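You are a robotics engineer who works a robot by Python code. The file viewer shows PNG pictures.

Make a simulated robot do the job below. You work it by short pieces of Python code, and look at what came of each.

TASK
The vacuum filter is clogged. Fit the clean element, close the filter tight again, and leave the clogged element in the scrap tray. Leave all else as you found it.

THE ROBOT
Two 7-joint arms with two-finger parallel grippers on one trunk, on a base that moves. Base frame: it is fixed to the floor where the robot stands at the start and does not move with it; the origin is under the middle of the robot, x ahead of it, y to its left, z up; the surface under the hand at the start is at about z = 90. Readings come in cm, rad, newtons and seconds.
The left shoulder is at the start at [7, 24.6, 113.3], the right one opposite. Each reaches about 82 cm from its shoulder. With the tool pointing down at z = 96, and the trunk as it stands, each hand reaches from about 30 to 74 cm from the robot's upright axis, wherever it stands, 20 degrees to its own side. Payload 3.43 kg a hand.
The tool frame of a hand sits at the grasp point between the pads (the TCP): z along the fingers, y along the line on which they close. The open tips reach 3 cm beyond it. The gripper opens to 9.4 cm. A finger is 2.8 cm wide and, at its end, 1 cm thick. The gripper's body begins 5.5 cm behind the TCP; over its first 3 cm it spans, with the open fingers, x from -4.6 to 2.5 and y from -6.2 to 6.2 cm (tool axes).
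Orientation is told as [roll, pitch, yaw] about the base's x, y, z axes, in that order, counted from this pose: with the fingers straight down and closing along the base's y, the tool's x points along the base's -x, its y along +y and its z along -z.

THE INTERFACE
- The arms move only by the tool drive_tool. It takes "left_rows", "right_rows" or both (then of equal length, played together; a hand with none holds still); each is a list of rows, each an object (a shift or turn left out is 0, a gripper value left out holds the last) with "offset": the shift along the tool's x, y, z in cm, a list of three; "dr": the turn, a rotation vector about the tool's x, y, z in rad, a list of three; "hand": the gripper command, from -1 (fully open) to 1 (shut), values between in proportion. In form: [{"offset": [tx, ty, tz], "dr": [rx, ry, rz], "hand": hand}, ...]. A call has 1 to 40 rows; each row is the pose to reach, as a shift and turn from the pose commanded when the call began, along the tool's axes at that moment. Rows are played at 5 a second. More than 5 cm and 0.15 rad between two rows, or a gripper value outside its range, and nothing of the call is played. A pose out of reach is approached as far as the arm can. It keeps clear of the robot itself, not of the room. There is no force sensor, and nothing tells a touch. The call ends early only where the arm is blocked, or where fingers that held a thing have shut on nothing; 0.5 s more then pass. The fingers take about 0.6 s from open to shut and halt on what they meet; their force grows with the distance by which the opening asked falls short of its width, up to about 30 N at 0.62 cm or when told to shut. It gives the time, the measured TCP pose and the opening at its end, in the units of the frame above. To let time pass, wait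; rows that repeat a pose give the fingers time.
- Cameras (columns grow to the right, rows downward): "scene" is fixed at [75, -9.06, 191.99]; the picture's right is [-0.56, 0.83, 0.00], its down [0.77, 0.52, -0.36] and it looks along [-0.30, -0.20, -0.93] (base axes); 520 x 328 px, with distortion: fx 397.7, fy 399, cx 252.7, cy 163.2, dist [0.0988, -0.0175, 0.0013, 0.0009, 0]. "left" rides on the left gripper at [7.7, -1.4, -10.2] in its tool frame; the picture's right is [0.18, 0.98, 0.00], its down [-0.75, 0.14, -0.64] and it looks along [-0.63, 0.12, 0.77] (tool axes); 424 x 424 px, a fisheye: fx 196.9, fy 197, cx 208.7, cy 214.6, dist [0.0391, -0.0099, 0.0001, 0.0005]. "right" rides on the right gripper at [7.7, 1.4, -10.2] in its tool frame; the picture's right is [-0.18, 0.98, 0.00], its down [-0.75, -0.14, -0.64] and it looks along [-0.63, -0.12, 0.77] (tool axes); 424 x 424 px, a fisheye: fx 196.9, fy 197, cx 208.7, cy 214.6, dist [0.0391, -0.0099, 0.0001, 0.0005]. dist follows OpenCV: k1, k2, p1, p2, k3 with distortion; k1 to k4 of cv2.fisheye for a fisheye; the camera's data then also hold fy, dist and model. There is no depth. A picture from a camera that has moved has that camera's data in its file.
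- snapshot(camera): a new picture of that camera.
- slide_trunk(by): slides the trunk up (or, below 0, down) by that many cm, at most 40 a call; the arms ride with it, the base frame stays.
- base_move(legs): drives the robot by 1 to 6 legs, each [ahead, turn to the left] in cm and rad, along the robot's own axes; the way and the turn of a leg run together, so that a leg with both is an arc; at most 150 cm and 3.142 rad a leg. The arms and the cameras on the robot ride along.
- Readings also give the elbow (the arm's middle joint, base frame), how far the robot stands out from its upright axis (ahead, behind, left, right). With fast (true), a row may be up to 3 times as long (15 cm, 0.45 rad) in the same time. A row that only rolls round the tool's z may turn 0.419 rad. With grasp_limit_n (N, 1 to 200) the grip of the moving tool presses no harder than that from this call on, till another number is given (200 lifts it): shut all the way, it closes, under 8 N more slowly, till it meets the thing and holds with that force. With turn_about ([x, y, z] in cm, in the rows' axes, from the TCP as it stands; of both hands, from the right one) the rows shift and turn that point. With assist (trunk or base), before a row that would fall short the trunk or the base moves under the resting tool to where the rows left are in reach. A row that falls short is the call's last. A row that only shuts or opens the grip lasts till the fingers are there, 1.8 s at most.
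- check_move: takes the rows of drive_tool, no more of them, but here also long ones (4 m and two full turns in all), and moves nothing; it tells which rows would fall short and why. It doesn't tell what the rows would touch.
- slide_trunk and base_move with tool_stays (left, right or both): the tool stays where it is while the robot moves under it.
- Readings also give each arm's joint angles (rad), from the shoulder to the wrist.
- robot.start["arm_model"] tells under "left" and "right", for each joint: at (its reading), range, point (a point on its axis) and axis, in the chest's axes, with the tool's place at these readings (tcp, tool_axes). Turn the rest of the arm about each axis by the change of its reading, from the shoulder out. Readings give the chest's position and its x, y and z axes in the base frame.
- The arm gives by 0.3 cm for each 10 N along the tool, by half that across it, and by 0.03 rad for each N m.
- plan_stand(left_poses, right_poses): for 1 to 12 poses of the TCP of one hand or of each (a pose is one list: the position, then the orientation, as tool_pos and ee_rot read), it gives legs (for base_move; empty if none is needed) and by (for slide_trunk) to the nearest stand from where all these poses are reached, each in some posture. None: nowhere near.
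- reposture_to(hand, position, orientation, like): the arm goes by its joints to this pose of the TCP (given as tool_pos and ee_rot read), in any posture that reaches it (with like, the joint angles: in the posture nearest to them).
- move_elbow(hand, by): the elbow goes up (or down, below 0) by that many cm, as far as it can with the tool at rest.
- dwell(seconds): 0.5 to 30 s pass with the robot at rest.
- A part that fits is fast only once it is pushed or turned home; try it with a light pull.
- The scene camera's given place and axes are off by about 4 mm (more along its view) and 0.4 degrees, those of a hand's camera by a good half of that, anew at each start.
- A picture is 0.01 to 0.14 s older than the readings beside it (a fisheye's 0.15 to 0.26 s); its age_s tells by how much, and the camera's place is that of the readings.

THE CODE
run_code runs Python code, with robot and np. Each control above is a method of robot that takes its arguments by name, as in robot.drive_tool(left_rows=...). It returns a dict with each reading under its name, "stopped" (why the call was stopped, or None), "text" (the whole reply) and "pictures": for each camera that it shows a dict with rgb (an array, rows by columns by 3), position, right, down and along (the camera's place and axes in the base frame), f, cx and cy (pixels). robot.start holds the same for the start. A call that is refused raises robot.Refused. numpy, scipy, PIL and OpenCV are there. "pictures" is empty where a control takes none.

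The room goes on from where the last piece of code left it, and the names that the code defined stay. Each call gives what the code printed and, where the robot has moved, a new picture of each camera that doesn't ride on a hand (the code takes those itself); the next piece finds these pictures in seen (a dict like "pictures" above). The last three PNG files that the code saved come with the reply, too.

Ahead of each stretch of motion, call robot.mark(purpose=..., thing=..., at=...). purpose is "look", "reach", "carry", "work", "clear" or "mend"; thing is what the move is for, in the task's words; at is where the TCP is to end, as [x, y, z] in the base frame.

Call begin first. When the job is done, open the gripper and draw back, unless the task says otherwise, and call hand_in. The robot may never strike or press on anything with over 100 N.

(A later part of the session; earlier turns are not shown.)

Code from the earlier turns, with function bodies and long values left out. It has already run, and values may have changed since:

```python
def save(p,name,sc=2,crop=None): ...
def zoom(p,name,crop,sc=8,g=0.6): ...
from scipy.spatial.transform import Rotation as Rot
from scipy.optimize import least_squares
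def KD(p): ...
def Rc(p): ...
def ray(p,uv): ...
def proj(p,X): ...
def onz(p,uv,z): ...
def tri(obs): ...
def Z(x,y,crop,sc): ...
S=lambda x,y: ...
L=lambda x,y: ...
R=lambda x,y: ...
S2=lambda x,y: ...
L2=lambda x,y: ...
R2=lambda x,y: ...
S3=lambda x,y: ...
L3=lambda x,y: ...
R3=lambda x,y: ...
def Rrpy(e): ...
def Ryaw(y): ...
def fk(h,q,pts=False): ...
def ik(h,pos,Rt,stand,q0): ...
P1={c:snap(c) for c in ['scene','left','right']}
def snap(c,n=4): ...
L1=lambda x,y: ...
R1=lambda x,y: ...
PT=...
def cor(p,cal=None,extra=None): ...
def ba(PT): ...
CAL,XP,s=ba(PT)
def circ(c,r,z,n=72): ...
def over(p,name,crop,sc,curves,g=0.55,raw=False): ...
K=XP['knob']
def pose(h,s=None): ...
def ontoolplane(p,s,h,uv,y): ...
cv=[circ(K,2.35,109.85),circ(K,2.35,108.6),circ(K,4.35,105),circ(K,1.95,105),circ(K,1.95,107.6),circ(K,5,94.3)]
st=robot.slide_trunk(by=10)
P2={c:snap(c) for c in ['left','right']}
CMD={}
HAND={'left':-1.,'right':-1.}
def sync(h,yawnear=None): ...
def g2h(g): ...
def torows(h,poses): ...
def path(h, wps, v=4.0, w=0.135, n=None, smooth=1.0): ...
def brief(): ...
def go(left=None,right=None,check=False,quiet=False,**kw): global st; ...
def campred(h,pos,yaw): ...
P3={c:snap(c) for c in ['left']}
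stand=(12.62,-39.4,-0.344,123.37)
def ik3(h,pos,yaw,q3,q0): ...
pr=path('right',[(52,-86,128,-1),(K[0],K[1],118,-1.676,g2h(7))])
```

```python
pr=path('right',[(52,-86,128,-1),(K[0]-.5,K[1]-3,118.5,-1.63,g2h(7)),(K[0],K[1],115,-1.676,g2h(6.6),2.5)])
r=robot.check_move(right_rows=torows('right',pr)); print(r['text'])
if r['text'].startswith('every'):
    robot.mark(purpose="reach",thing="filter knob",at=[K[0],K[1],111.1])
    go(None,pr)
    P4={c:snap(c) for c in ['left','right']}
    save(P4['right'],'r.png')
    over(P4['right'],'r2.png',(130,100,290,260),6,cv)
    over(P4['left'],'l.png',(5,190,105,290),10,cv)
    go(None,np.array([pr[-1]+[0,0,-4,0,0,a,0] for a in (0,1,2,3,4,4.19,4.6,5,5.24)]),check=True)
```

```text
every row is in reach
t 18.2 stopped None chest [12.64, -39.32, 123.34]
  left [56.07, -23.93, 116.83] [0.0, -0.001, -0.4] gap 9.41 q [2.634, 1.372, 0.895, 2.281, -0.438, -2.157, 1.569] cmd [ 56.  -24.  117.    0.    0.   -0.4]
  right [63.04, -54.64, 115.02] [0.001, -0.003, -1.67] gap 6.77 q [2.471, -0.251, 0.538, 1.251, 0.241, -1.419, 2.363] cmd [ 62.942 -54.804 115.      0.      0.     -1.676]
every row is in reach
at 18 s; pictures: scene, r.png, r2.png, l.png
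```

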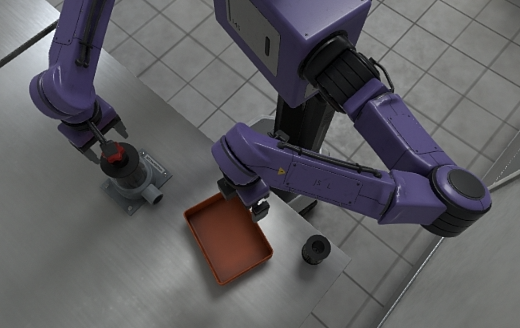

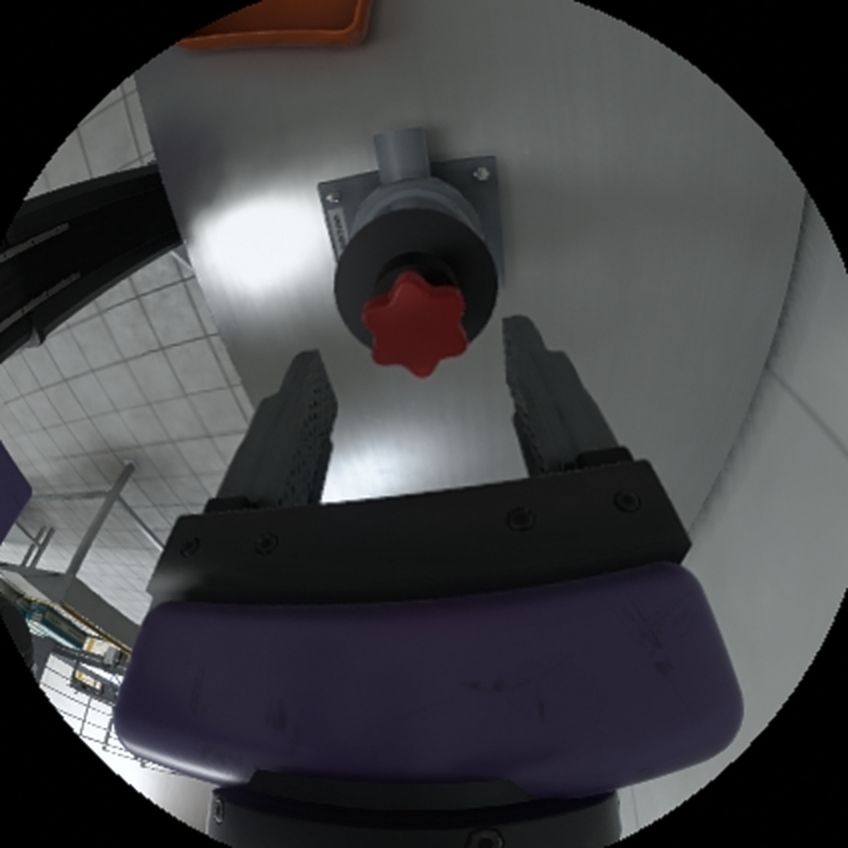

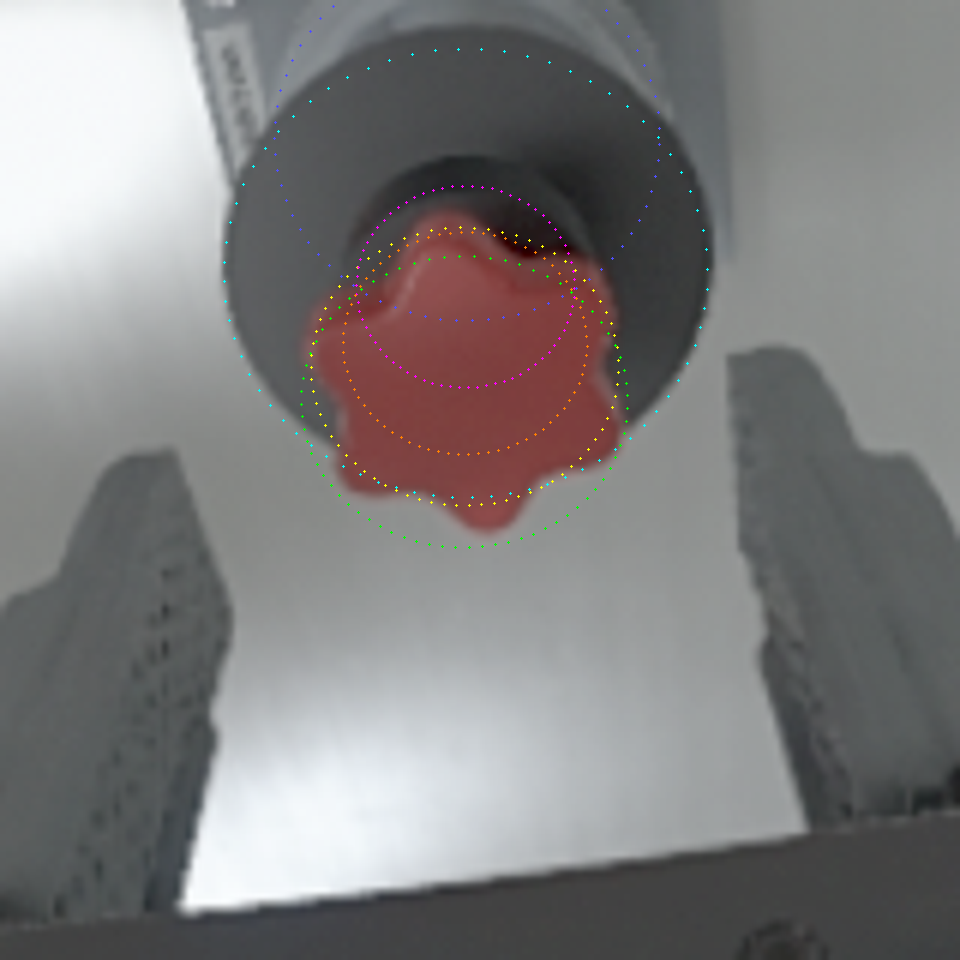

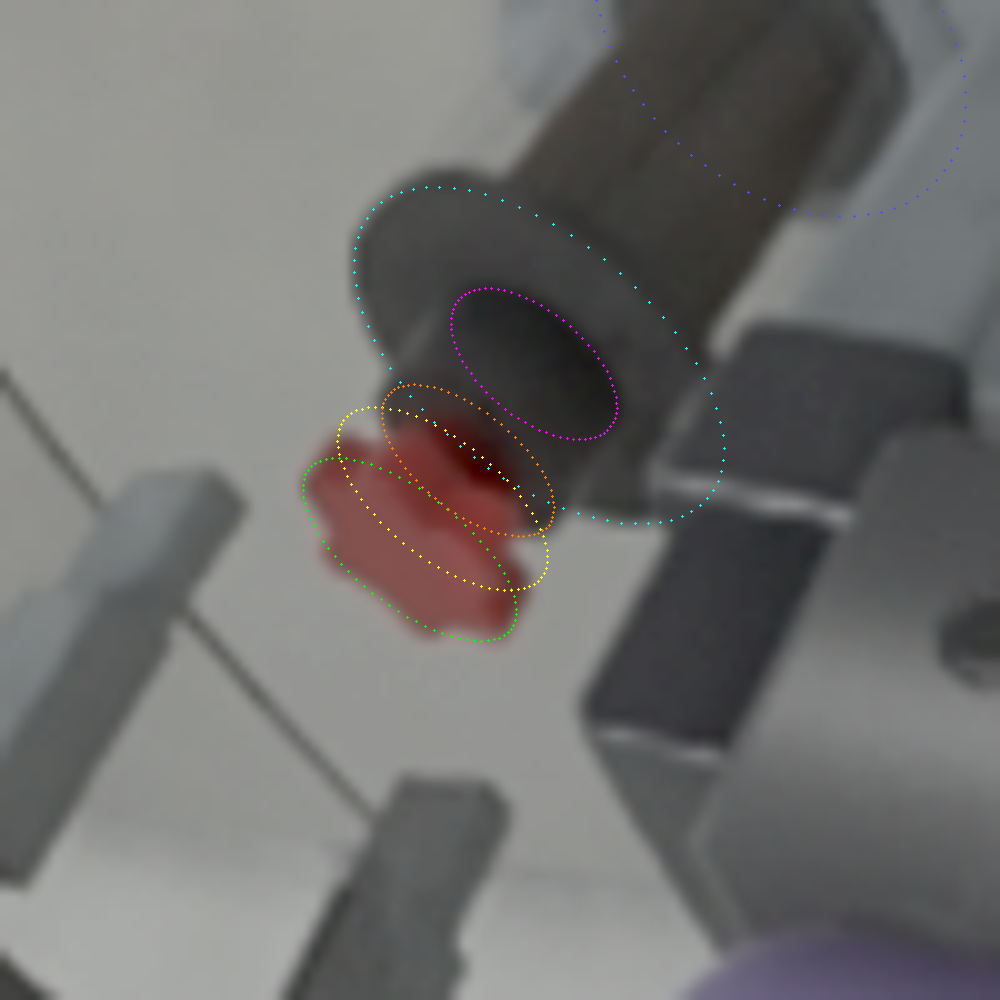

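```python
zoom(P4['right'],'r.png',(150,55,270,175),8)
zoom(P3['left'],'l.png',(50,135,130,215),12)
zoom(P3['left'],'l2.png',(275,55,355,135),12)
R4=lambda x,y:(P4['right'],Z(x,y,(130,100),6))
pp=np.array([onz(cor(P4['right']),R4(*uv)[1],109.8) for uv in [(452,236),(487,531),(308,355),(620,442),(348,487),(602,283)]])
print(pp,pp.mean(0),np.degrees(np.arctan2(*(pp-pp.mean(0))[:,1::-1].T)),np.linalg.norm(pp-pp.mean(0),axis=1))
uvk4=proj(cor(P4['right']),pp.mean(0))[0]
```

```text
[[ 63.537 -52.253 109.8  ]
 [ 62.678 -56.904 109.8  ]
 [ 61.09  -53.332 109.8  ]
 [ 64.986 -55.953 109.8  ]
 [ 60.898 -55.546 109.8  ]
 [ 65.301 -53.461 109.8  ]] [ 63.082 -54.575 109.8  ] [  78.895  -99.825  148.03   -35.892 -156.037   26.648] [2.366 2.364 2.348 2.351 2.39  2.483]
at 18 s; pictures: r.png, l.png, l2.png
```

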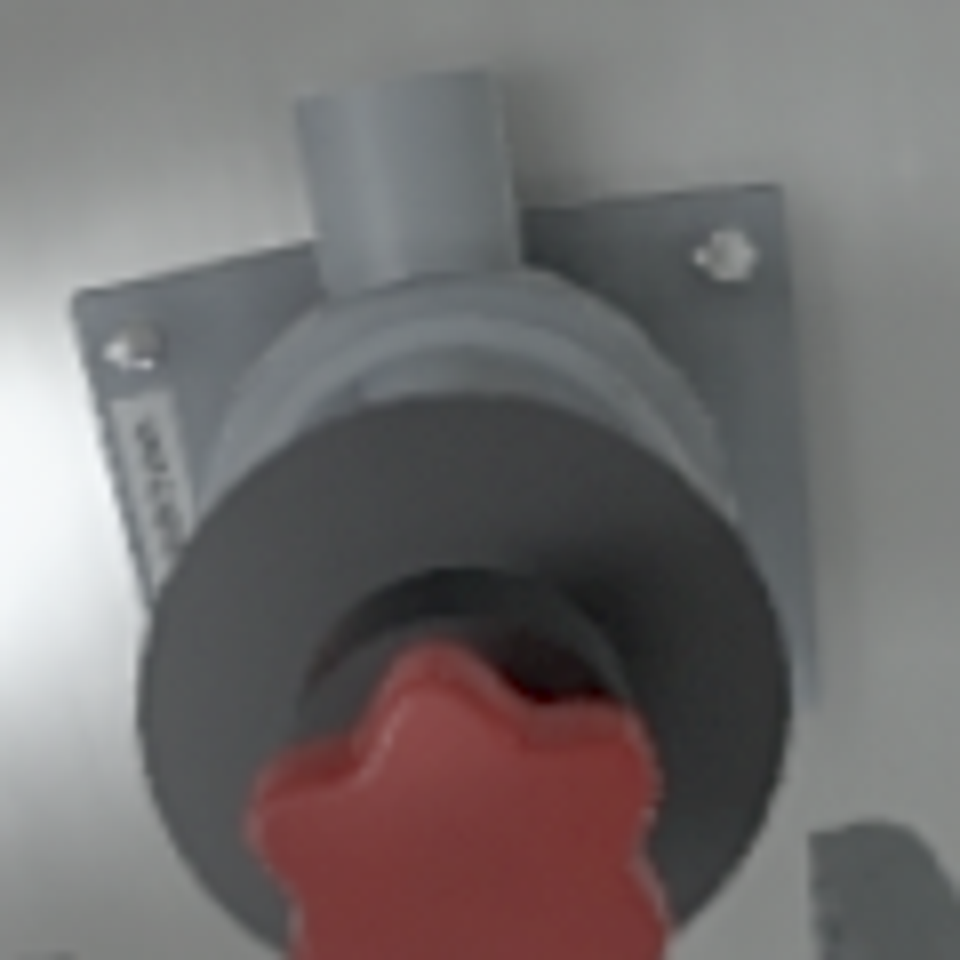

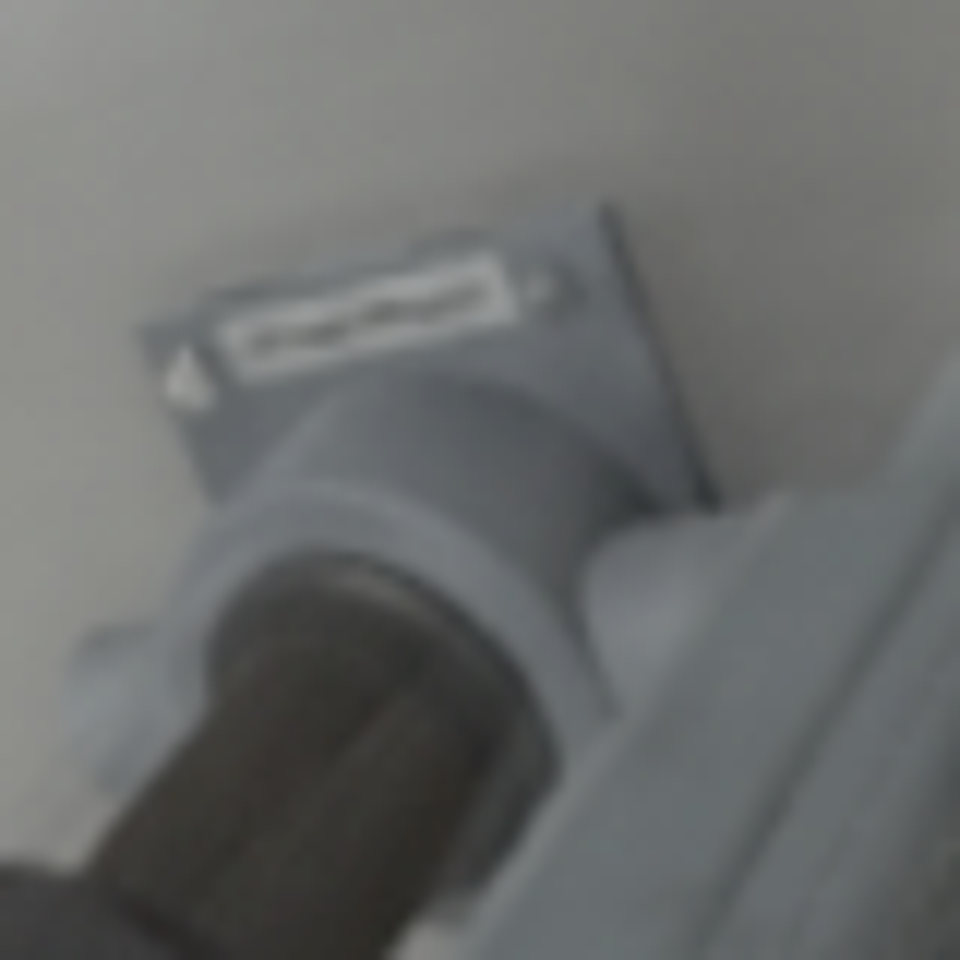

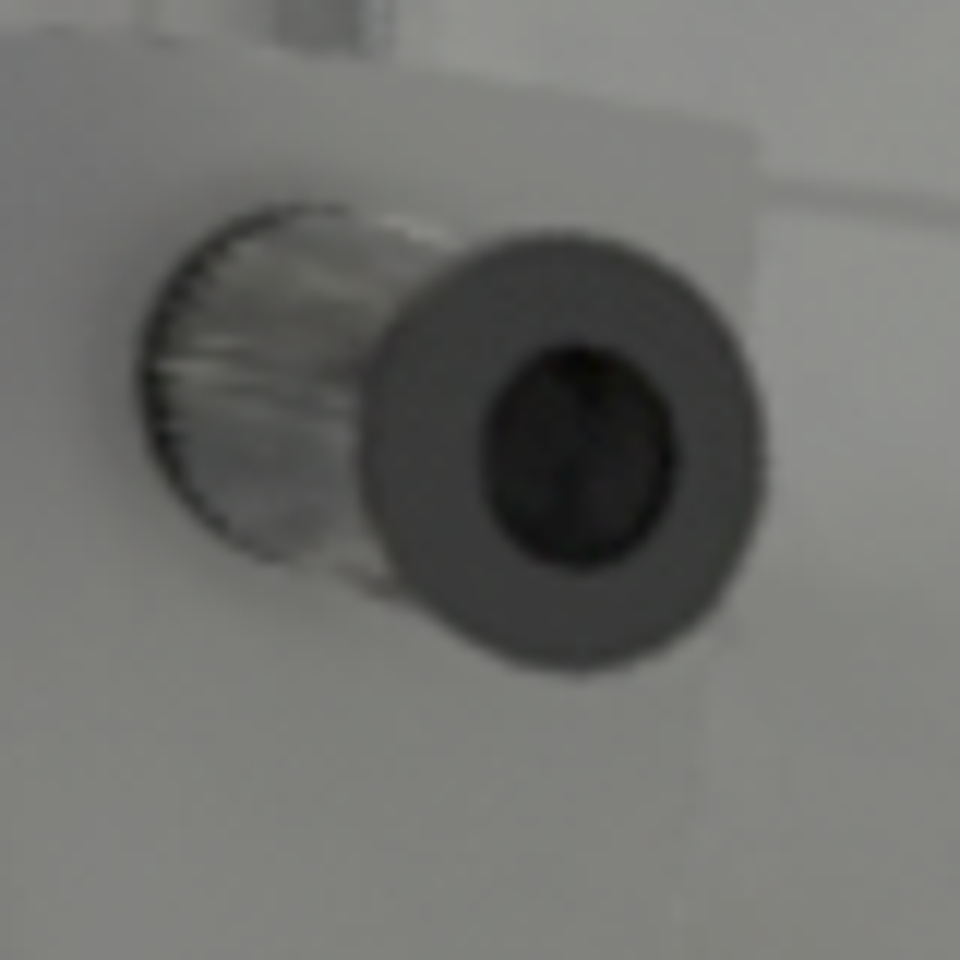

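```python
R4b=lambda x,y:(P4['right'],Z(x,y,(150,55),8)); L3b=lambda x,y:(P3['left'],Z(x,y,(50,135),12))
PT['cnl']+=[R4b(72,298),L3b(600,205)]; PT['cfl']+=[R4b(783,186)]; PT['cnr']+=[L3b(133,328)]; PT['lab']+=[L3b(364,317)]
PT['el']+=[(P3['left'],Z(579,458,(275,55),12))]
PT['knob']+=[(P4['right'],uvk4),(P3['left'],Z(256,664,(25,190),12))]
# camera in tool frame (nominal)
def toolcam(h,p):
    q=dict(p); t,Rm=pose(h,p['st']); q['position']=Rm.T@(p['position']-t)
    for k in('right','down','along'): q[k]=Rm.T@p[k]
    return q
TC={}
for h,ps in (('left',[P1,P2,P3,P4]),('right',[P1,P2,P4])):
    qs=[toolcam(h,P[h]) for P in ps if 'st' in P[h]]
    print(h,[ (q['position'],q['along']) for q in qs])
    TC[h]=dict(qs[0])
    for k in('position','right','down','along'): TC[h][k]=np.mean([q[k] for q in qs],0)
FT=[('right',6.77,-1,1,Z(176,450,(130,100),6)),('right',6.77,-1,-1,Z(234,612,(130,100),6)),('right',6.77,1,1,Z(727,355,(130,100),6)),('right',6.77,1,-1,Z(741,550,(130,100),6)),
('right',9.36,-1,1,Z(318,191,(80,140),5)),('right',9.36,-1,-1,Z(374,328,(80,140),5)),('right',9.36,1,1,Z(943,86,(80,140),5)),('right',9.36,1,-1,Z(946,238,(80,140),5)),
('left',9.41,-1,1,Z(437,93,(60,140),5)),('left',9.41,-1,-1,Z(435,240,(60,140),5)),('left',9.41,1,1,Z(1060,196,(60,140),5)),('left',9.41,1,-1,Z(1002,333,(60,140),5))]
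def ba(PT,CE=[],par0={},pri=None):
    # CE: (pic, uv-array, fn(par)->(cx,cy,r,z), sigma)
    names=list(PT); pics=[]
    for p in [o[0] for n in names for o in PT[n]]+[c[0] for c in CE]:
        if not any(p is q for q in pics): pics.append(p)
    ix={id(p):i for i,p in enumerate(pics)}; pn=list(par0)+['fw','fz','fg']; n1=18+6*len(pics); n2=n1+3*len(names)
    x0=np.r_[CAL['scene'],CAL['left'],CAL['right'],np.zeros(6*len(pics)),np.concatenate([tri([(cor(p),u) for p,u in PT[n]])[0] for n in names]),list(par0.values()),1.4,2.9,0]
    dirs=[np.array([Rc(c[0])@ray(c[0],u)[1] for u in c[1]]) for c in CE]
    def f(x):
        cal=dict(zip(['scene','left','right'],x[:18].reshape(3,6))); ex=x[18:n1].reshape(-1,6); X=x[n1:n2].reshape(-1,3); par=dict(zip(pn,x[n2:])); par.update(zip(names,X))
        cp=[cor(p,cal,e) for p,e in zip(pics,ex)]
        r=[cal['scene']/[.3,.3,.6,.005,.005,.005],cal['left']/([.2]*3+[.003]*3),cal['right']/([.2]*3+[.003]*3),(ex/([.05]*3+[.001]*3)).ravel(),[(par['fw']-1.4)/.1,(par['fz']-2.95)/.15,par['fg']/.08]]
        for n,Xi in zip(names,X):
            for p,uv in PT[n]: r.append((proj(cp[ix[id(p)]],Xi)[0]-uv)/0.4)
        for h,g,sy,sx,uv in FT: r.append((proj(cor(TC[h],cal),[sx*par['fw'],sy*(g/2+par['fg']),par['fz']])[0]-uv)/0.6)
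        for c,d in zip(CE,dirs):
            q=cp[ix[id(c[0])]]; cx,cy,rr,z=c[2](par); D=d@Rc(q); t=(z-q['position'][2])/D[:,2]; W=q['position']+D*t[:,None]
            r.append((np.hypot(W[:,0]-cx,W[:,1]-cy)-rr)/t*q['f']/c[3])
        if pri: r.append(pri(par))
        return np.concatenate(r)
    s=least_squares(f,x0,loss='soft_l1',f_scale=2,x_scale='jac',max_nfev=25); x=s.x
    par=dict(zip(pn,x[n2:].round(3))); par.update(zip(names,x[n1:n2].reshape(-1,3)))
    for p,e in zip(pics,x[18:n1].reshape(-1,6)): p['ex']=e
    return dict(zip(['scene','left','right'],x[:18].reshape(3,6))),par,s
CAL,XP,s=ba(PT)
print(CAL,XP,s.cost,len(s.fun)-len(s.x),sep='\n'); print(s.fun.round(1))
K=XP['knob']
cv=[circ(K,2.38,K[2]),circ(K,2.38,K[2]-1),circ(K,4.35,K[2]-4.9),circ(K,2,K[2]-4.9),circ(K,2,K[2]-2.3),circ(K,5,94.3)]
def tips(h,s=None,z=None):
    s=s or st; t,Rm=pose(h,s); g=s[h+'_finger_gap']/2
    return np.array([t+Rm@[x,sy*(g+d),z or XP['fz']] for sy in(-1,1) for d in (0,1) for x in np.linspace(-1.4,1.4,12)])
over(P4['right'],'r2.png',(130,100,290,260),6,cv+[tips('right')])
over(P4['left'],'l.png',(5,190,105,290),10,cv+[tips('right')])
```

```text
left [(array([  7.839,  -1.326, -10.183]), array([-0.632,  0.116,  0.766])), (array([  7.82 ,  -1.432, -10.188]), array([-0.63 ,  0.118,  0.768])), (array([  7.745,  -1.455, -10.298]), array([-0.63 ,  0.118,  0.768]))]
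right [(array([  7.738,   1.377, -10.138]), array([-0.632, -0.118,  0.766])), (array([  7.501,   1.371, -10.191]), array([-0.632, -0.119,  0.766]))]
{'scene': array([ 0.046, -0.187,  0.816,  0.007, -0.002, -0.004]), 'left': array([-0.014,  0.138,  0.178,  0.   ,  0.001,  0.003]), 'right': array([ 0.167,  0.005,  0.199, -0.004,  0.002,  0.001])}
{'fw': np.float64(1.332), 'fz': np.float64(2.818), 'fg': np.float64(0.038), 'cnl': array([ 56.568, -47.817,  90.172]), 'cnr': array([ 55.054, -59.692,  89.989]), 'cfr': array([ 69.683, -61.664,  90.157]), 'cfl': array([ 71.305, -49.851,  90.02 ]), 'lab': array([ 56.893, -53.914,  90.233]), 'knob': array([ 63.145, -54.713, 109.711]), 'el': array([52.848, -6.011, 98.276])}
25.497106886254517
75
[ 0.2 -0.6  1.4  1.3 -0.4 -0.8 -0.1  0.7  0.9  0.1  0.5  1.   0.8  0.   1.  -1.4  0.7  0.3  0.  -0.1  0.1  0.2 -0.1 -0.2  0.5 -0.2 -0.   0.3  0.6
  0.1  0.3  0.1 -0.4  0.2 -0.4  0.6  0.8 -0.3 -0.1  0.1  0.7  0.2 -0.1  0.6  0.2 -0.6 -0.3  0.3  0.4  0.9  0.3 -0.4 -0.  -0.1 -0.3 -0.3  0.5 -0.1
  0.1 -0.1 -0.7 -0.9  0.5 -0.1 -0.2  0.1 -0.2 -0.1  0.3  0.1  0.1 -0.8 -0.3 -0.4 -0.1  0.3  0.7  0.4  0.1 -0.3  0.4 -0.7 -0.9  0.3  0.3 -0.   1.6
  0.2 -0.9  0.1 -0.2  0.5  0.1 -0.5  0.3 -0.3  0.2  1.2 -0.2 -0.1  0.1 -0.2  0.4 -1.1  0.1 -0.5 -1.2  0.4 -0.6  0.3 -0.1  0.1 -0.5  0.4  0.9  0.7
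  0.5 -0.1 -0.1  0.3 -0.6  0.8  0.6  0.5  0.5 -0.2 -0.5  0.1 -0.6  0.8  1.1  0.1  0.1 -0.7 -0.3 -0.6 -0.   0.7  1.5 -0.2  0.  -0.4 -2.8 -0.2  0.1
  0.3 -0.5  0.  -0.5  0.   0.2 -0.3  0.3 -0.2  1.9 -0.6 -0.1  0.4 -1. ]
at 18 s; pictures: r2.png, l.png
```

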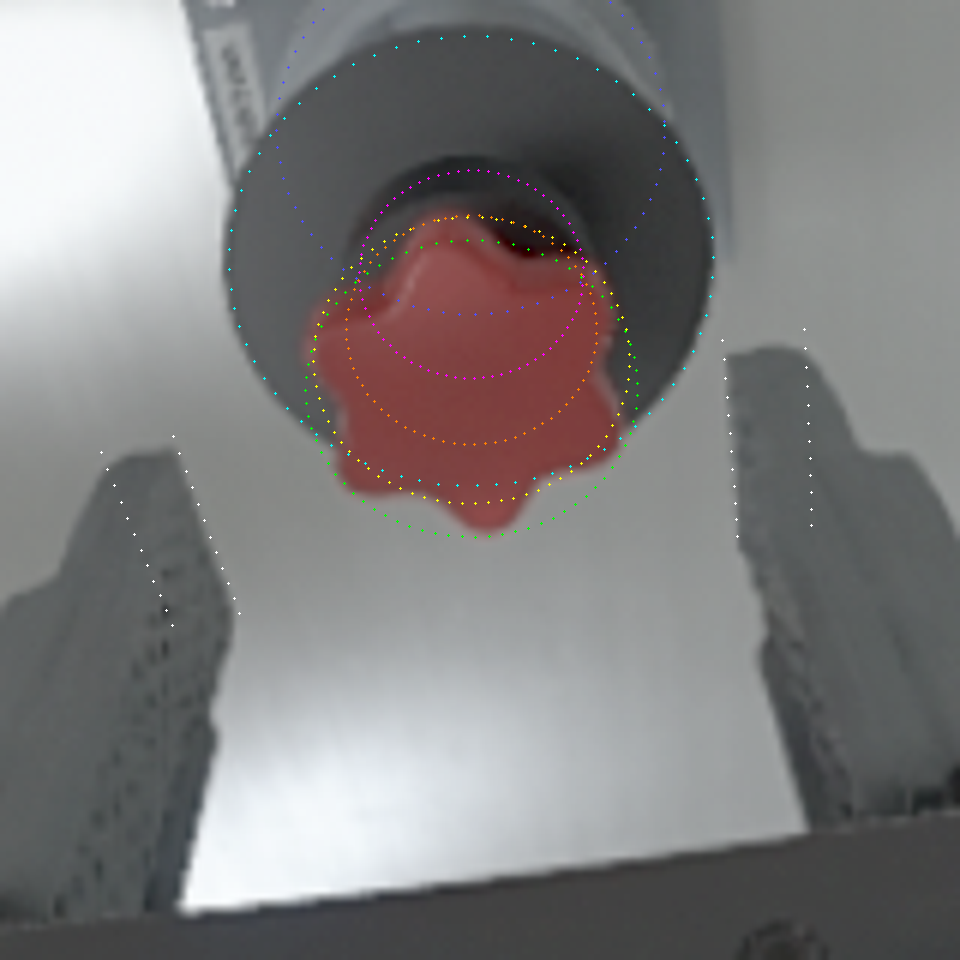

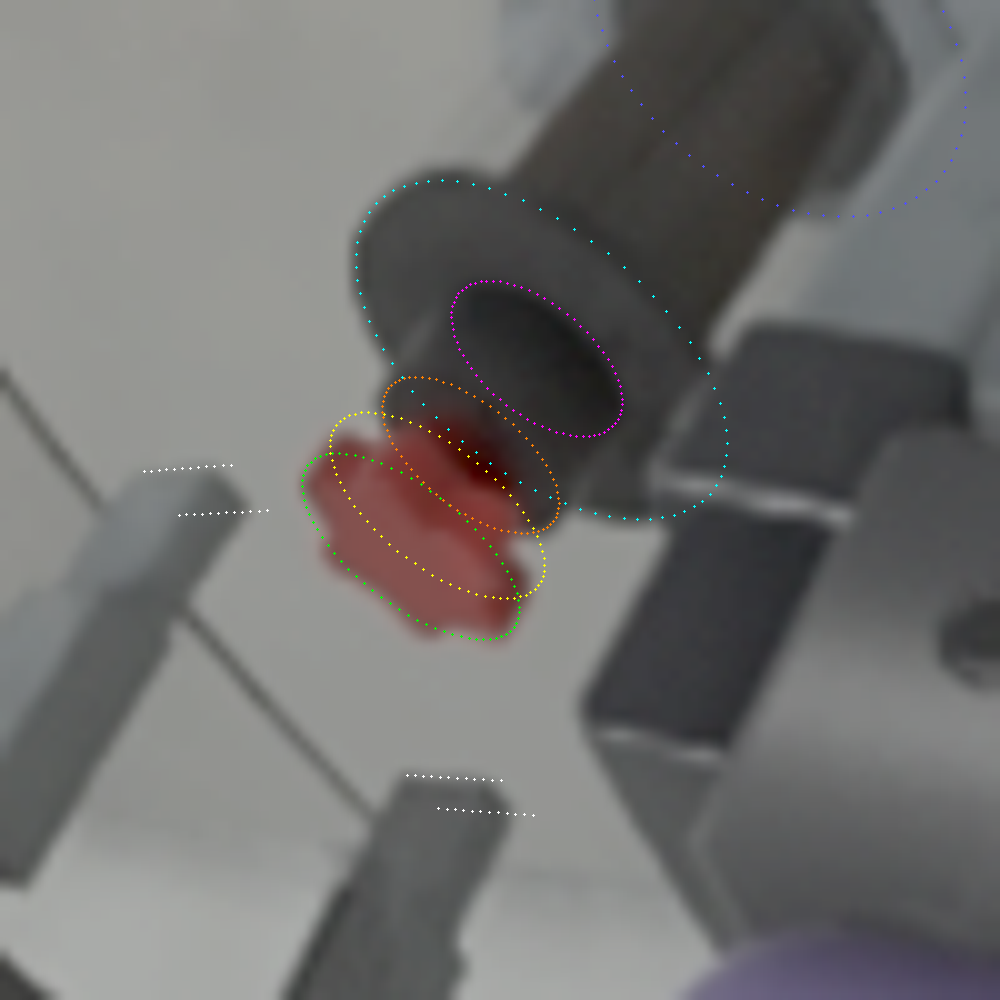

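```python
TC['left']['position']=np.array([7.73,-1.4,-10.2]);TC['right']['position']=np.array([7.73,1.4,-10.2])
CAL,XP,s=ba(PT); K=XP['knob']; print(CAL,K,XP['fz'],s.cost)
kt=onz(cor(TC['right']),uvk4,115.0-K[2]); print('knob in tool',kt)
KC=CMD['right'][:3]+Rrpy(CMD['right'][3:])@kt; print('knob in cmd frame',KC)
KC=(KC+K)/2
if np.linalg.norm(KC-K)<.2:
    robot.mark(purpose="reach",thing="filter knob",at=[KC[0],KC[1],110.9])
    pr=path('right',[(KC[0],KC[1],110.9,-1.676)],v=2,smooth=.7)
    last=pr[-1].copy(); last[6]=1
    go(None,np.vstack([pr,last]))
    P5={c:snap(c) for c in ['left','right']}
    over(P5['right'],'r2.png',(130,110,290,270),6,cv+[tips('right')])
    zoom(P5['left'],'l.png',(5,190,105,290),10)
```

```text
{'scene': array([ 0.046, -0.207,  0.794,  0.007, -0.002, -0.004]), 'left': array([-0.004,  0.077,  0.116, -0.001,  0.001,  0.003]), 'right': array([ 0.159,  0.084,  0.25 , -0.003,  0.002,  0.001])} [ 63.114 -54.734 109.737] 2.84 23.85331417602412
knob in tool [0.211 0.103 5.263]
knob in cmd frame [ 63.066 -54.605 109.737]
t 20.3 stopped None chest [12.74, -39.53, 123.21]
  left [56.12, -23.96, 116.81] [0.0, 0.001, -0.4] gap 9.41 q [2.635, 1.372, 0.895, 2.279, -0.436, -2.159, 1.569] cmd [ 56.  -24.  117.    0.    0.   -0.4]
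  right [63.1, -54.6, 110.9] [-0.001, -0.001, -1.68] gap 4.2 q [2.4, -0.239, 0.557, 1.288, 0.131, -1.316, 2.377] cmd [ 63.09  -54.669 110.9     0.      0.     -1.676]
at 20 s; pictures: scene, r2.png, l.png
```

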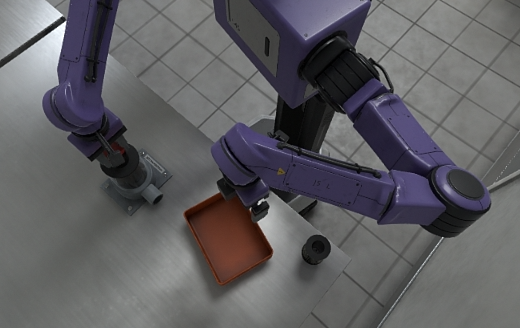

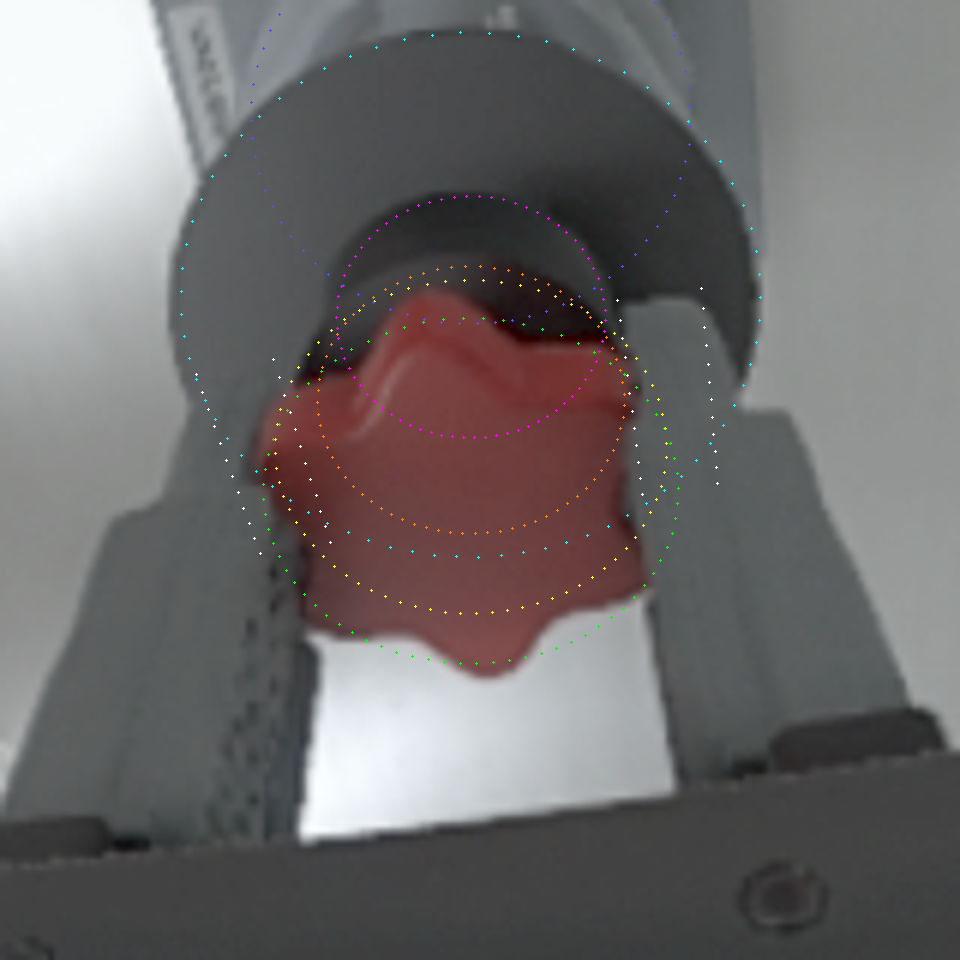

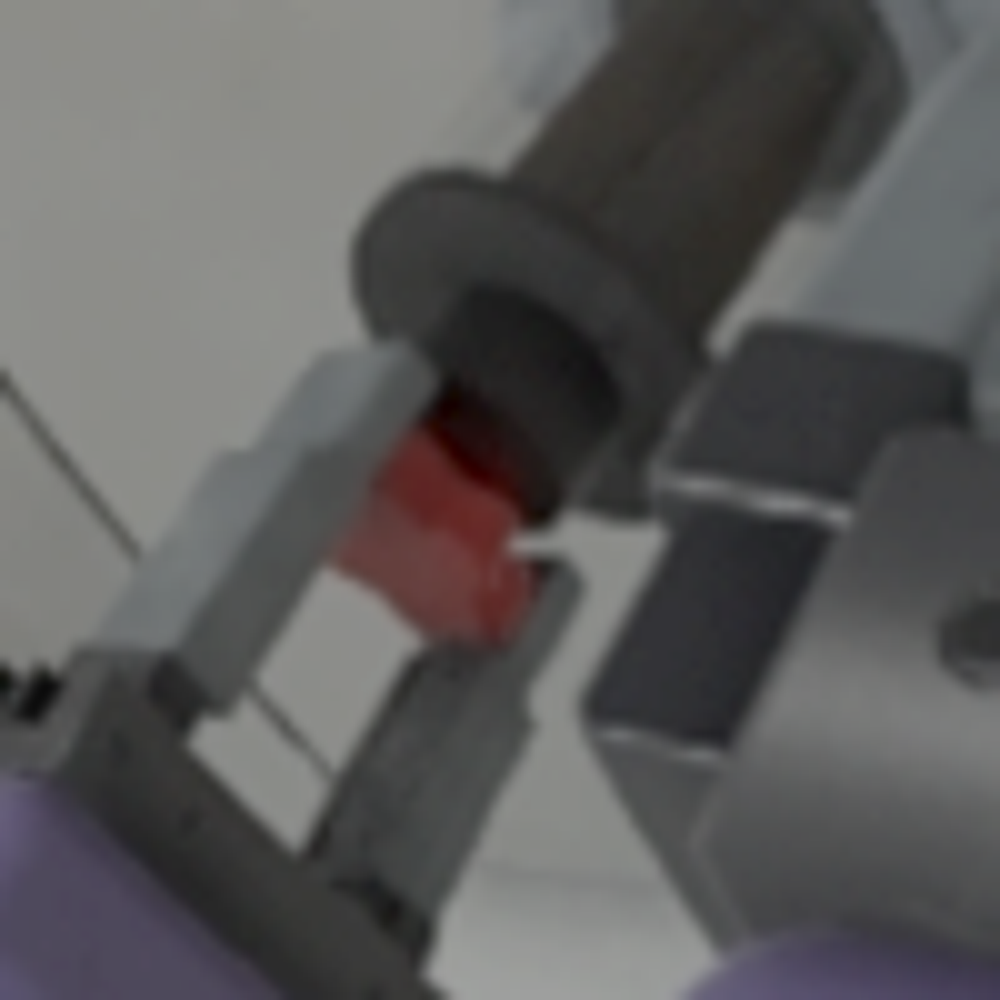

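```python
def roll(h,da,dz=0,step=0.14):
    n=int(np.ceil(abs(da)/step)); c=np.r_[CMD[h],HAND[h]]
    return np.array([c+np.array([0,0,dz,0,0,da,0])*(i+1)/n for i in range(n)])
robot.mark(purpose="work",thing="filter knob",at=[KC[0],KC[1],111.0])
go(None,roll('right',np.pi/3,0.05))
P6={c:snap(c) for c in ['left','right']}
zoom(P6['right'],'r2.png',(130,110,290,270),6)
zoom(P6['left'],'l.png',(5,190,105,290),10)
```

```text
t 22.4 stopped None chest [12.65, -39.44, 123.41]
  left [56.07, -23.95, 116.84] [0.0, -0.001, -0.4] gap 9.41 q [2.632, 1.374, 0.895, 2.281, -0.44, -2.155, 1.567] cmd [ 56.  -24.  117.    0.    0.   -0.4]
  right [63.15, -54.58, 110.92] [0.001, -0.003, -0.634] gap 4.2 q [2.286, -0.096, 0.756, 1.286, -0.145, -1.384, 1.515] cmd [ 63.09  -54.669 110.95    0.      0.     -0.629]
at 22 s; pictures: scene, r2.png, l.png
```

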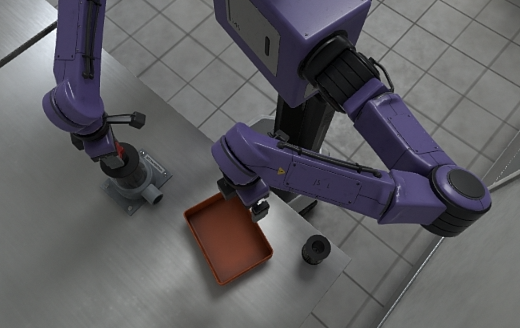

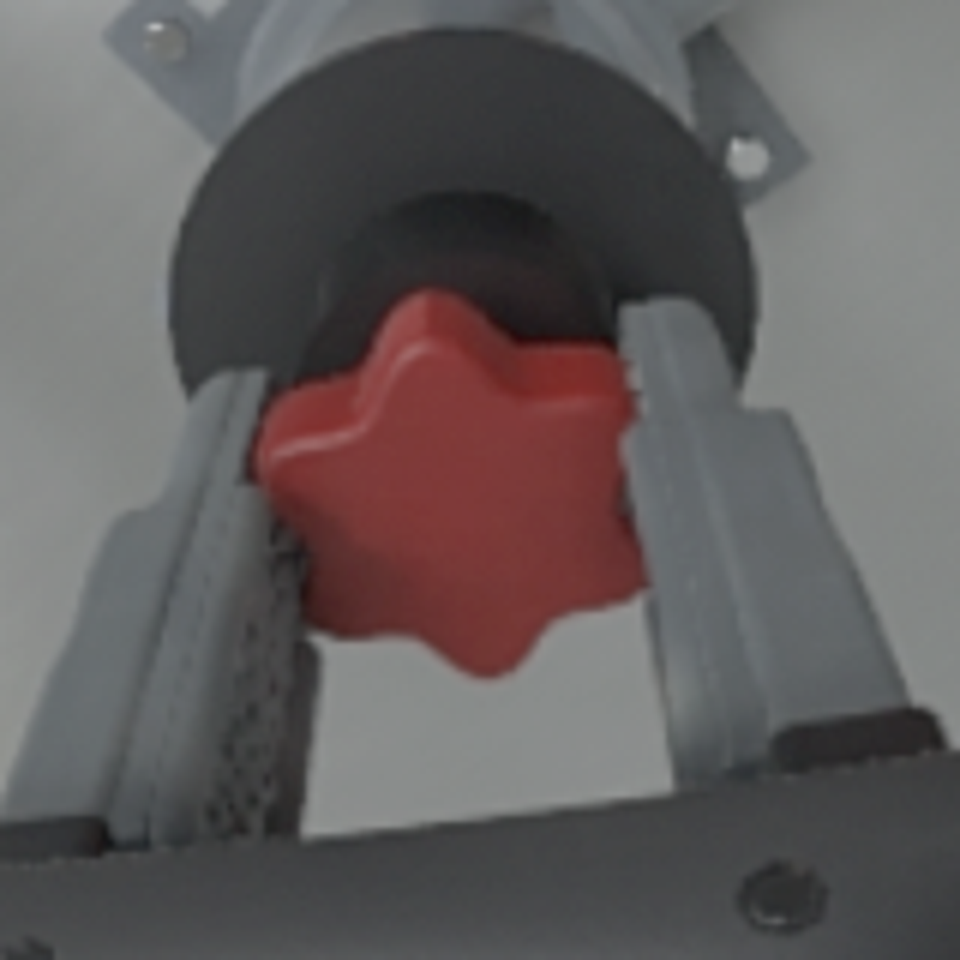

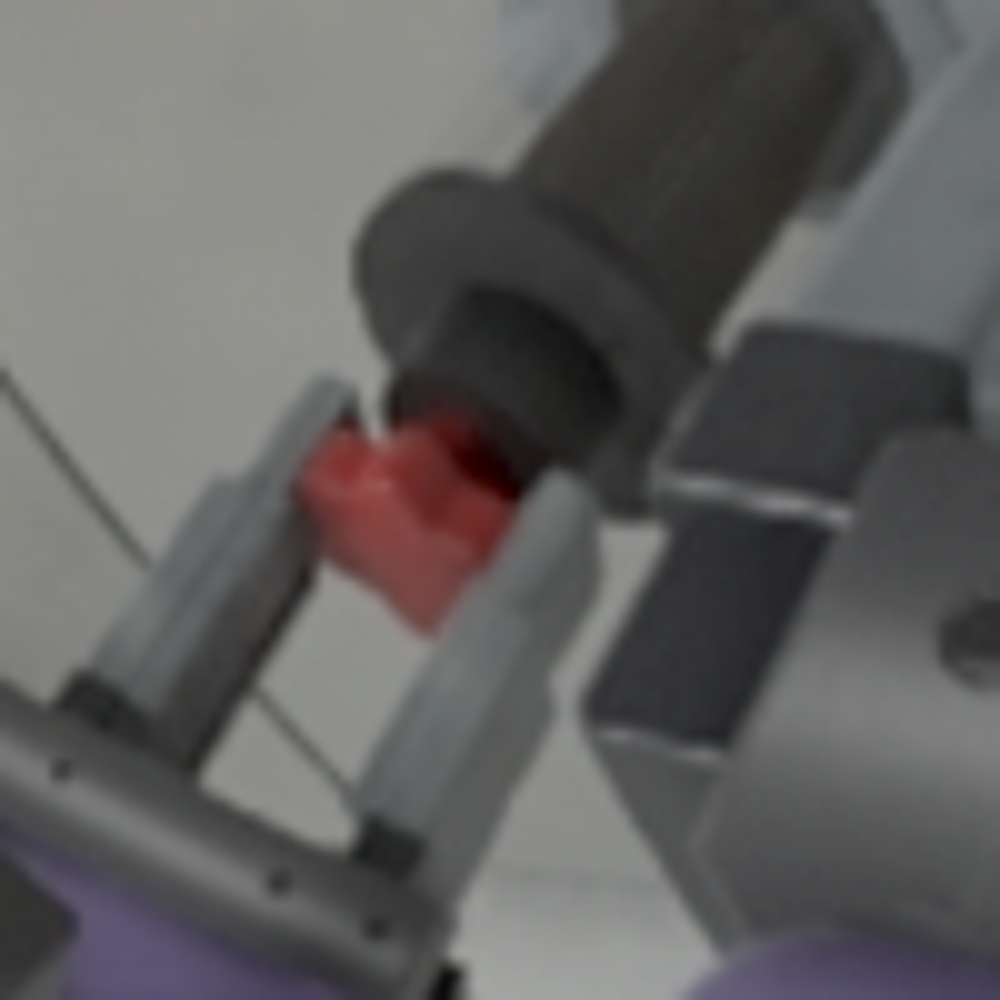

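```python
pr=roll('right',4*np.pi/3,0.2)
r=robot.check_move(right_rows=torows('right',pr)); print(r['text'])
if r['text'].startswith('every'):
    robot.mark(purpose="work",thing="filter knob",at=[KC[0],KC[1],111.15])
    go(None,pr)
    P7={c:snap(c) for c in ['left','right']}
    zoom(P7['right'],'r2.png',(130,110,290,270),6)
    zoom(P7['left'],'l.png',(5,190,105,290),10)
```

```text
every row is in reach
t 28.8 stopped None chest [12.6, -39.39, 123.35]
  left [56.06, -23.93, 116.85] [0.0, -0.001, -0.4] gap 9.41 q [2.634, 1.372, 0.895, 2.279, -0.436, -2.159, 1.569] cmd [ 56.  -24.  117.    0.    0.   -0.4]
  right [63.08, -54.61, 111.14] [0.0, -0.004, -2.719] gap 4.2 q [1.677, 0.154, 1.625, 1.283, -0.798, -2.058, -2.079] cmd [ 63.09  -54.669 111.15    0.      0.      3.56 ]
at 29 s; pictures: scene, r2.png, l.png
```

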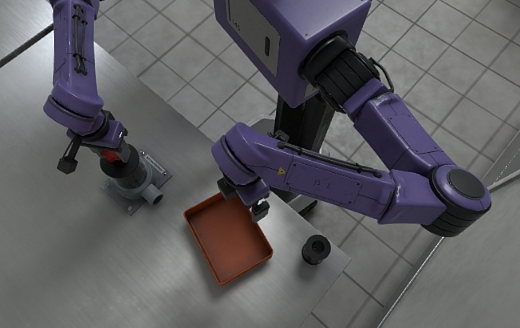

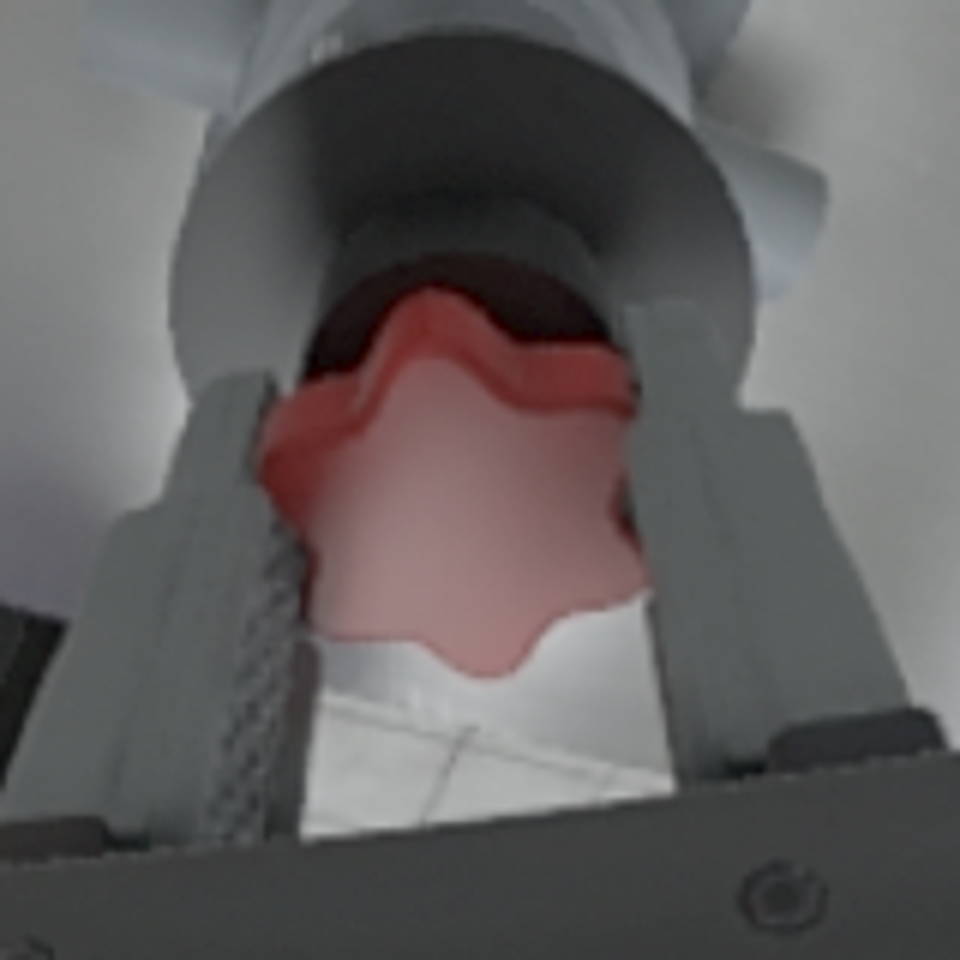

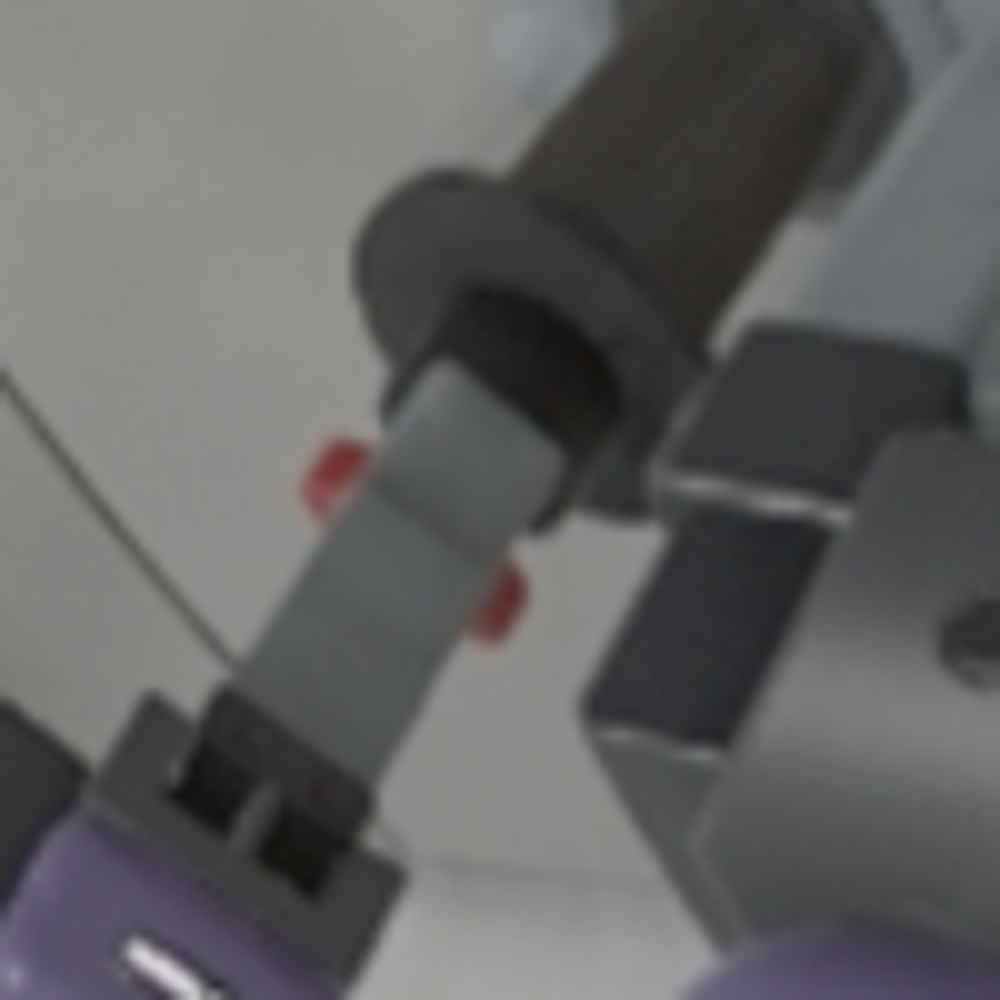

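```python
from scipy.ndimage import map_coordinates, gaussian_filter
def redness(p):
    a=p['rgb'].astype(float); return (a[...,0]-a[...,1])/(a[...,0]+a[...,1]+20)
pl0=cor(P4['left'])
def prof(p,ang,r=2.15,zs=np.arange(108,112,.1),ch='red'):
    X=np.c_[np.full(len(zs),K[0]+r*np.cos(np.radians(ang))),np.full(len(zs),K[1]+r*np.sin(np.radians(ang))),zs]
    u=proj(pl0,X); im=redness(p) if ch=='red' else p['rgb'][...,1].astype(float)
    return zs,map_coordinates(im,[u[:,1],u[:,0]],order=1)
def ext(p,ang):
    zs,v=prof(p,ang,zs=np.arange(108.2,112,.01)); m=v>v.max()/2; return round(zs[m][0],2),round(zs[m][-1],2)
for n,P in (('3',P3),('4',P4),('5',P5),('6',P6),('7',P7)): print(n,ext(P['left'],24),ext(P['left'],-156))
def edges(p,c,r,z,angs,w=4,sign=0,mn=6):
    q=cor(p); g=gaussian_filter(p['rgb'].astype(float).mean(2),.6); out=[]
    for a in angs:
        d=np.array([np.cos(a),np.sin(a),0]); X=np.array([c[0],c[1],z])+r*d
        u,u2,u3=proj(q,[X,X+.05*d,X+.05*np.array([-d[1],d[0],0])]); t=u3-u; n=np.array([t[1],-t[0]]); n/=np.linalg.norm(n); n*=np.sign(n@(u2-u))
        ss=np.arange(-w,w+.01,.1); U=u+ss[:,None]*n
        v=map_coordinates(g,[U[:,1],U[:,0]],order=3); dv=np.gradient(v,.1); dv=np.abs(dv) if sign==0 else dv*sign; i=dv.argmax()
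        if dv[i]>mn and 2<i<len(ss)-3: out.append(U[i])
    return np.array(out)
def fitc(q,uv,z):
    W=np.array([onz(q,u,z) for u in uv]); s=least_squares(lambda x:np.hypot(W[:,0]-x[0],W[:,1]-x[1])-x[2],[*W[:,:2].mean(0),3],loss='soft_l1',f_scale=.03); return s.x,np.median(np.abs(s.fun)).round(3),len(W)
for P in (P5,P6,P7):
    yw=P['right']['st']['right_ee_rot'][2]
    uv=edges(P['right'],K,4.4,104.7,yw+np.pi+np.linspace(-1.7,1.7,50),sign=1)
    print(fitc(cor(TC['right']),uv,6.2))
```

```text
3 (np.float64(108.67), np.float64(110.07)) (np.float64(108.68), np.float64(110.01))
4 (np.float64(108.87), np.float64(110.09)) (np.float64(108.73), np.float64(110.01))
Traceback (most recent call last):
  File "code22", line 12, in <module>
    for n,P in (('3',P3),('4',P4),('5',P5),('6',P6),('7',P7)): print(n,ext(P['left'],24),ext(P['left'],-156))
                                                                                         ~~~^^^^^^^^^^^^^^^^
  File "code22", line 11, in ext
    zs,v=prof(p,ang,zs=np.arange(108.2,112,.01)); m=v>v.max()/2; return round(zs[m][0],2),round(zs[m][-1],2)
                                                                              ~~~~~^^^
IndexError: index 0 is out of bounds for axis 0 with size 0
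at 29 s; pictures: none, as the robot has not moved
```

```python
def ext(p,ang):
    zs,v=prof(p,ang,zs=np.arange(108.2,112,.01)); m=v>max(v.max()/2,.05)
    return (float(round(zs[m][0],2)),float(round(zs[m][-1],2))) if m.any() else None
for n,P in (('3',P3),('4',P4),('5',P5),('6',P6),('7',P7)): print(n,ext(P['left'],24),ext(P['left'],-156))
def edges(p,c,r,z,angs,w=4,sign=0,mn=6,q=None):
    q=q or cor(p); g=gaussian_filter(p['rgb'].astype(float).mean(2),.6); out=[]
    for a in angs:
        d=np.array([np.cos(a),np.sin(a),0]); X=np.array([c[0],c[1],z])+r*d
        u,u2,u3=proj(q,[X,X+.05*d,X+.05*np.array([-d[1],d[0],0])]); t=u3-u; n=np.array([t[1],-t[0]]); n/=np.linalg.norm(n); n*=np.sign(n@(u2-u))
        ss=np.arange(-w,w+.01,.1); U=u+ss[:,None]*n
        v=map_coordinates(g,[U[:,1],U[:,0]],order=3); dv=np.gradient(v,.1); dv=np.abs(dv) if sign==0 else dv*sign; i=dv.argmax()
        if dv[i]>mn and 2<i<len(ss)-3: out.append(U[i])
    return np.array(out)
def fitc(q,uv,z):
    W=np.array([onz(q,u,z) for u in uv]); s=least_squares(lambda x:np.hypot(W[:,0]-x[0],W[:,1]-x[1])-x[2],[*W[:,:2].mean(0),3],loss='soft_l1',f_scale=.03); return s.x,np.median(np.abs(s.fun)).round(3),len(W)
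for P in (P5,P6,P7):
    yw=P['right']['st']['right_ee_rot'][2]
    uv=edges(P['right'],K,4.4,104.7,yw+np.pi+np.linspace(-1.7,1.7,50),sign=1)
    print(fitc(cor(TC['right']),uv,6.2))
a=np.hstack([P4['left']['rgb'][220:265,28:68],P7['left']['rgb'][220:265,28:68]]); zoom(a,'l.png',(0,0,80,45),18)
```

```text
3 (108.67, 110.07) (108.68, 110.01)
4 (108.87, 110.09) (108.73, 110.01)
5 (108.4, 110.29) None
6 None (108.36, 110.29)
7 (108.92, 110.19) (108.83, 110.13)
(array([-0.109, -0.066,  4.492]), np.float64(0.027), 48)
(array([-0.105, -0.051,  4.498]), np.float64(0.027), 50)
(array([-0.095, -0.08 ,  4.472]), np.float64(0.013), 50)
at 29 s; pictures: l.png
```

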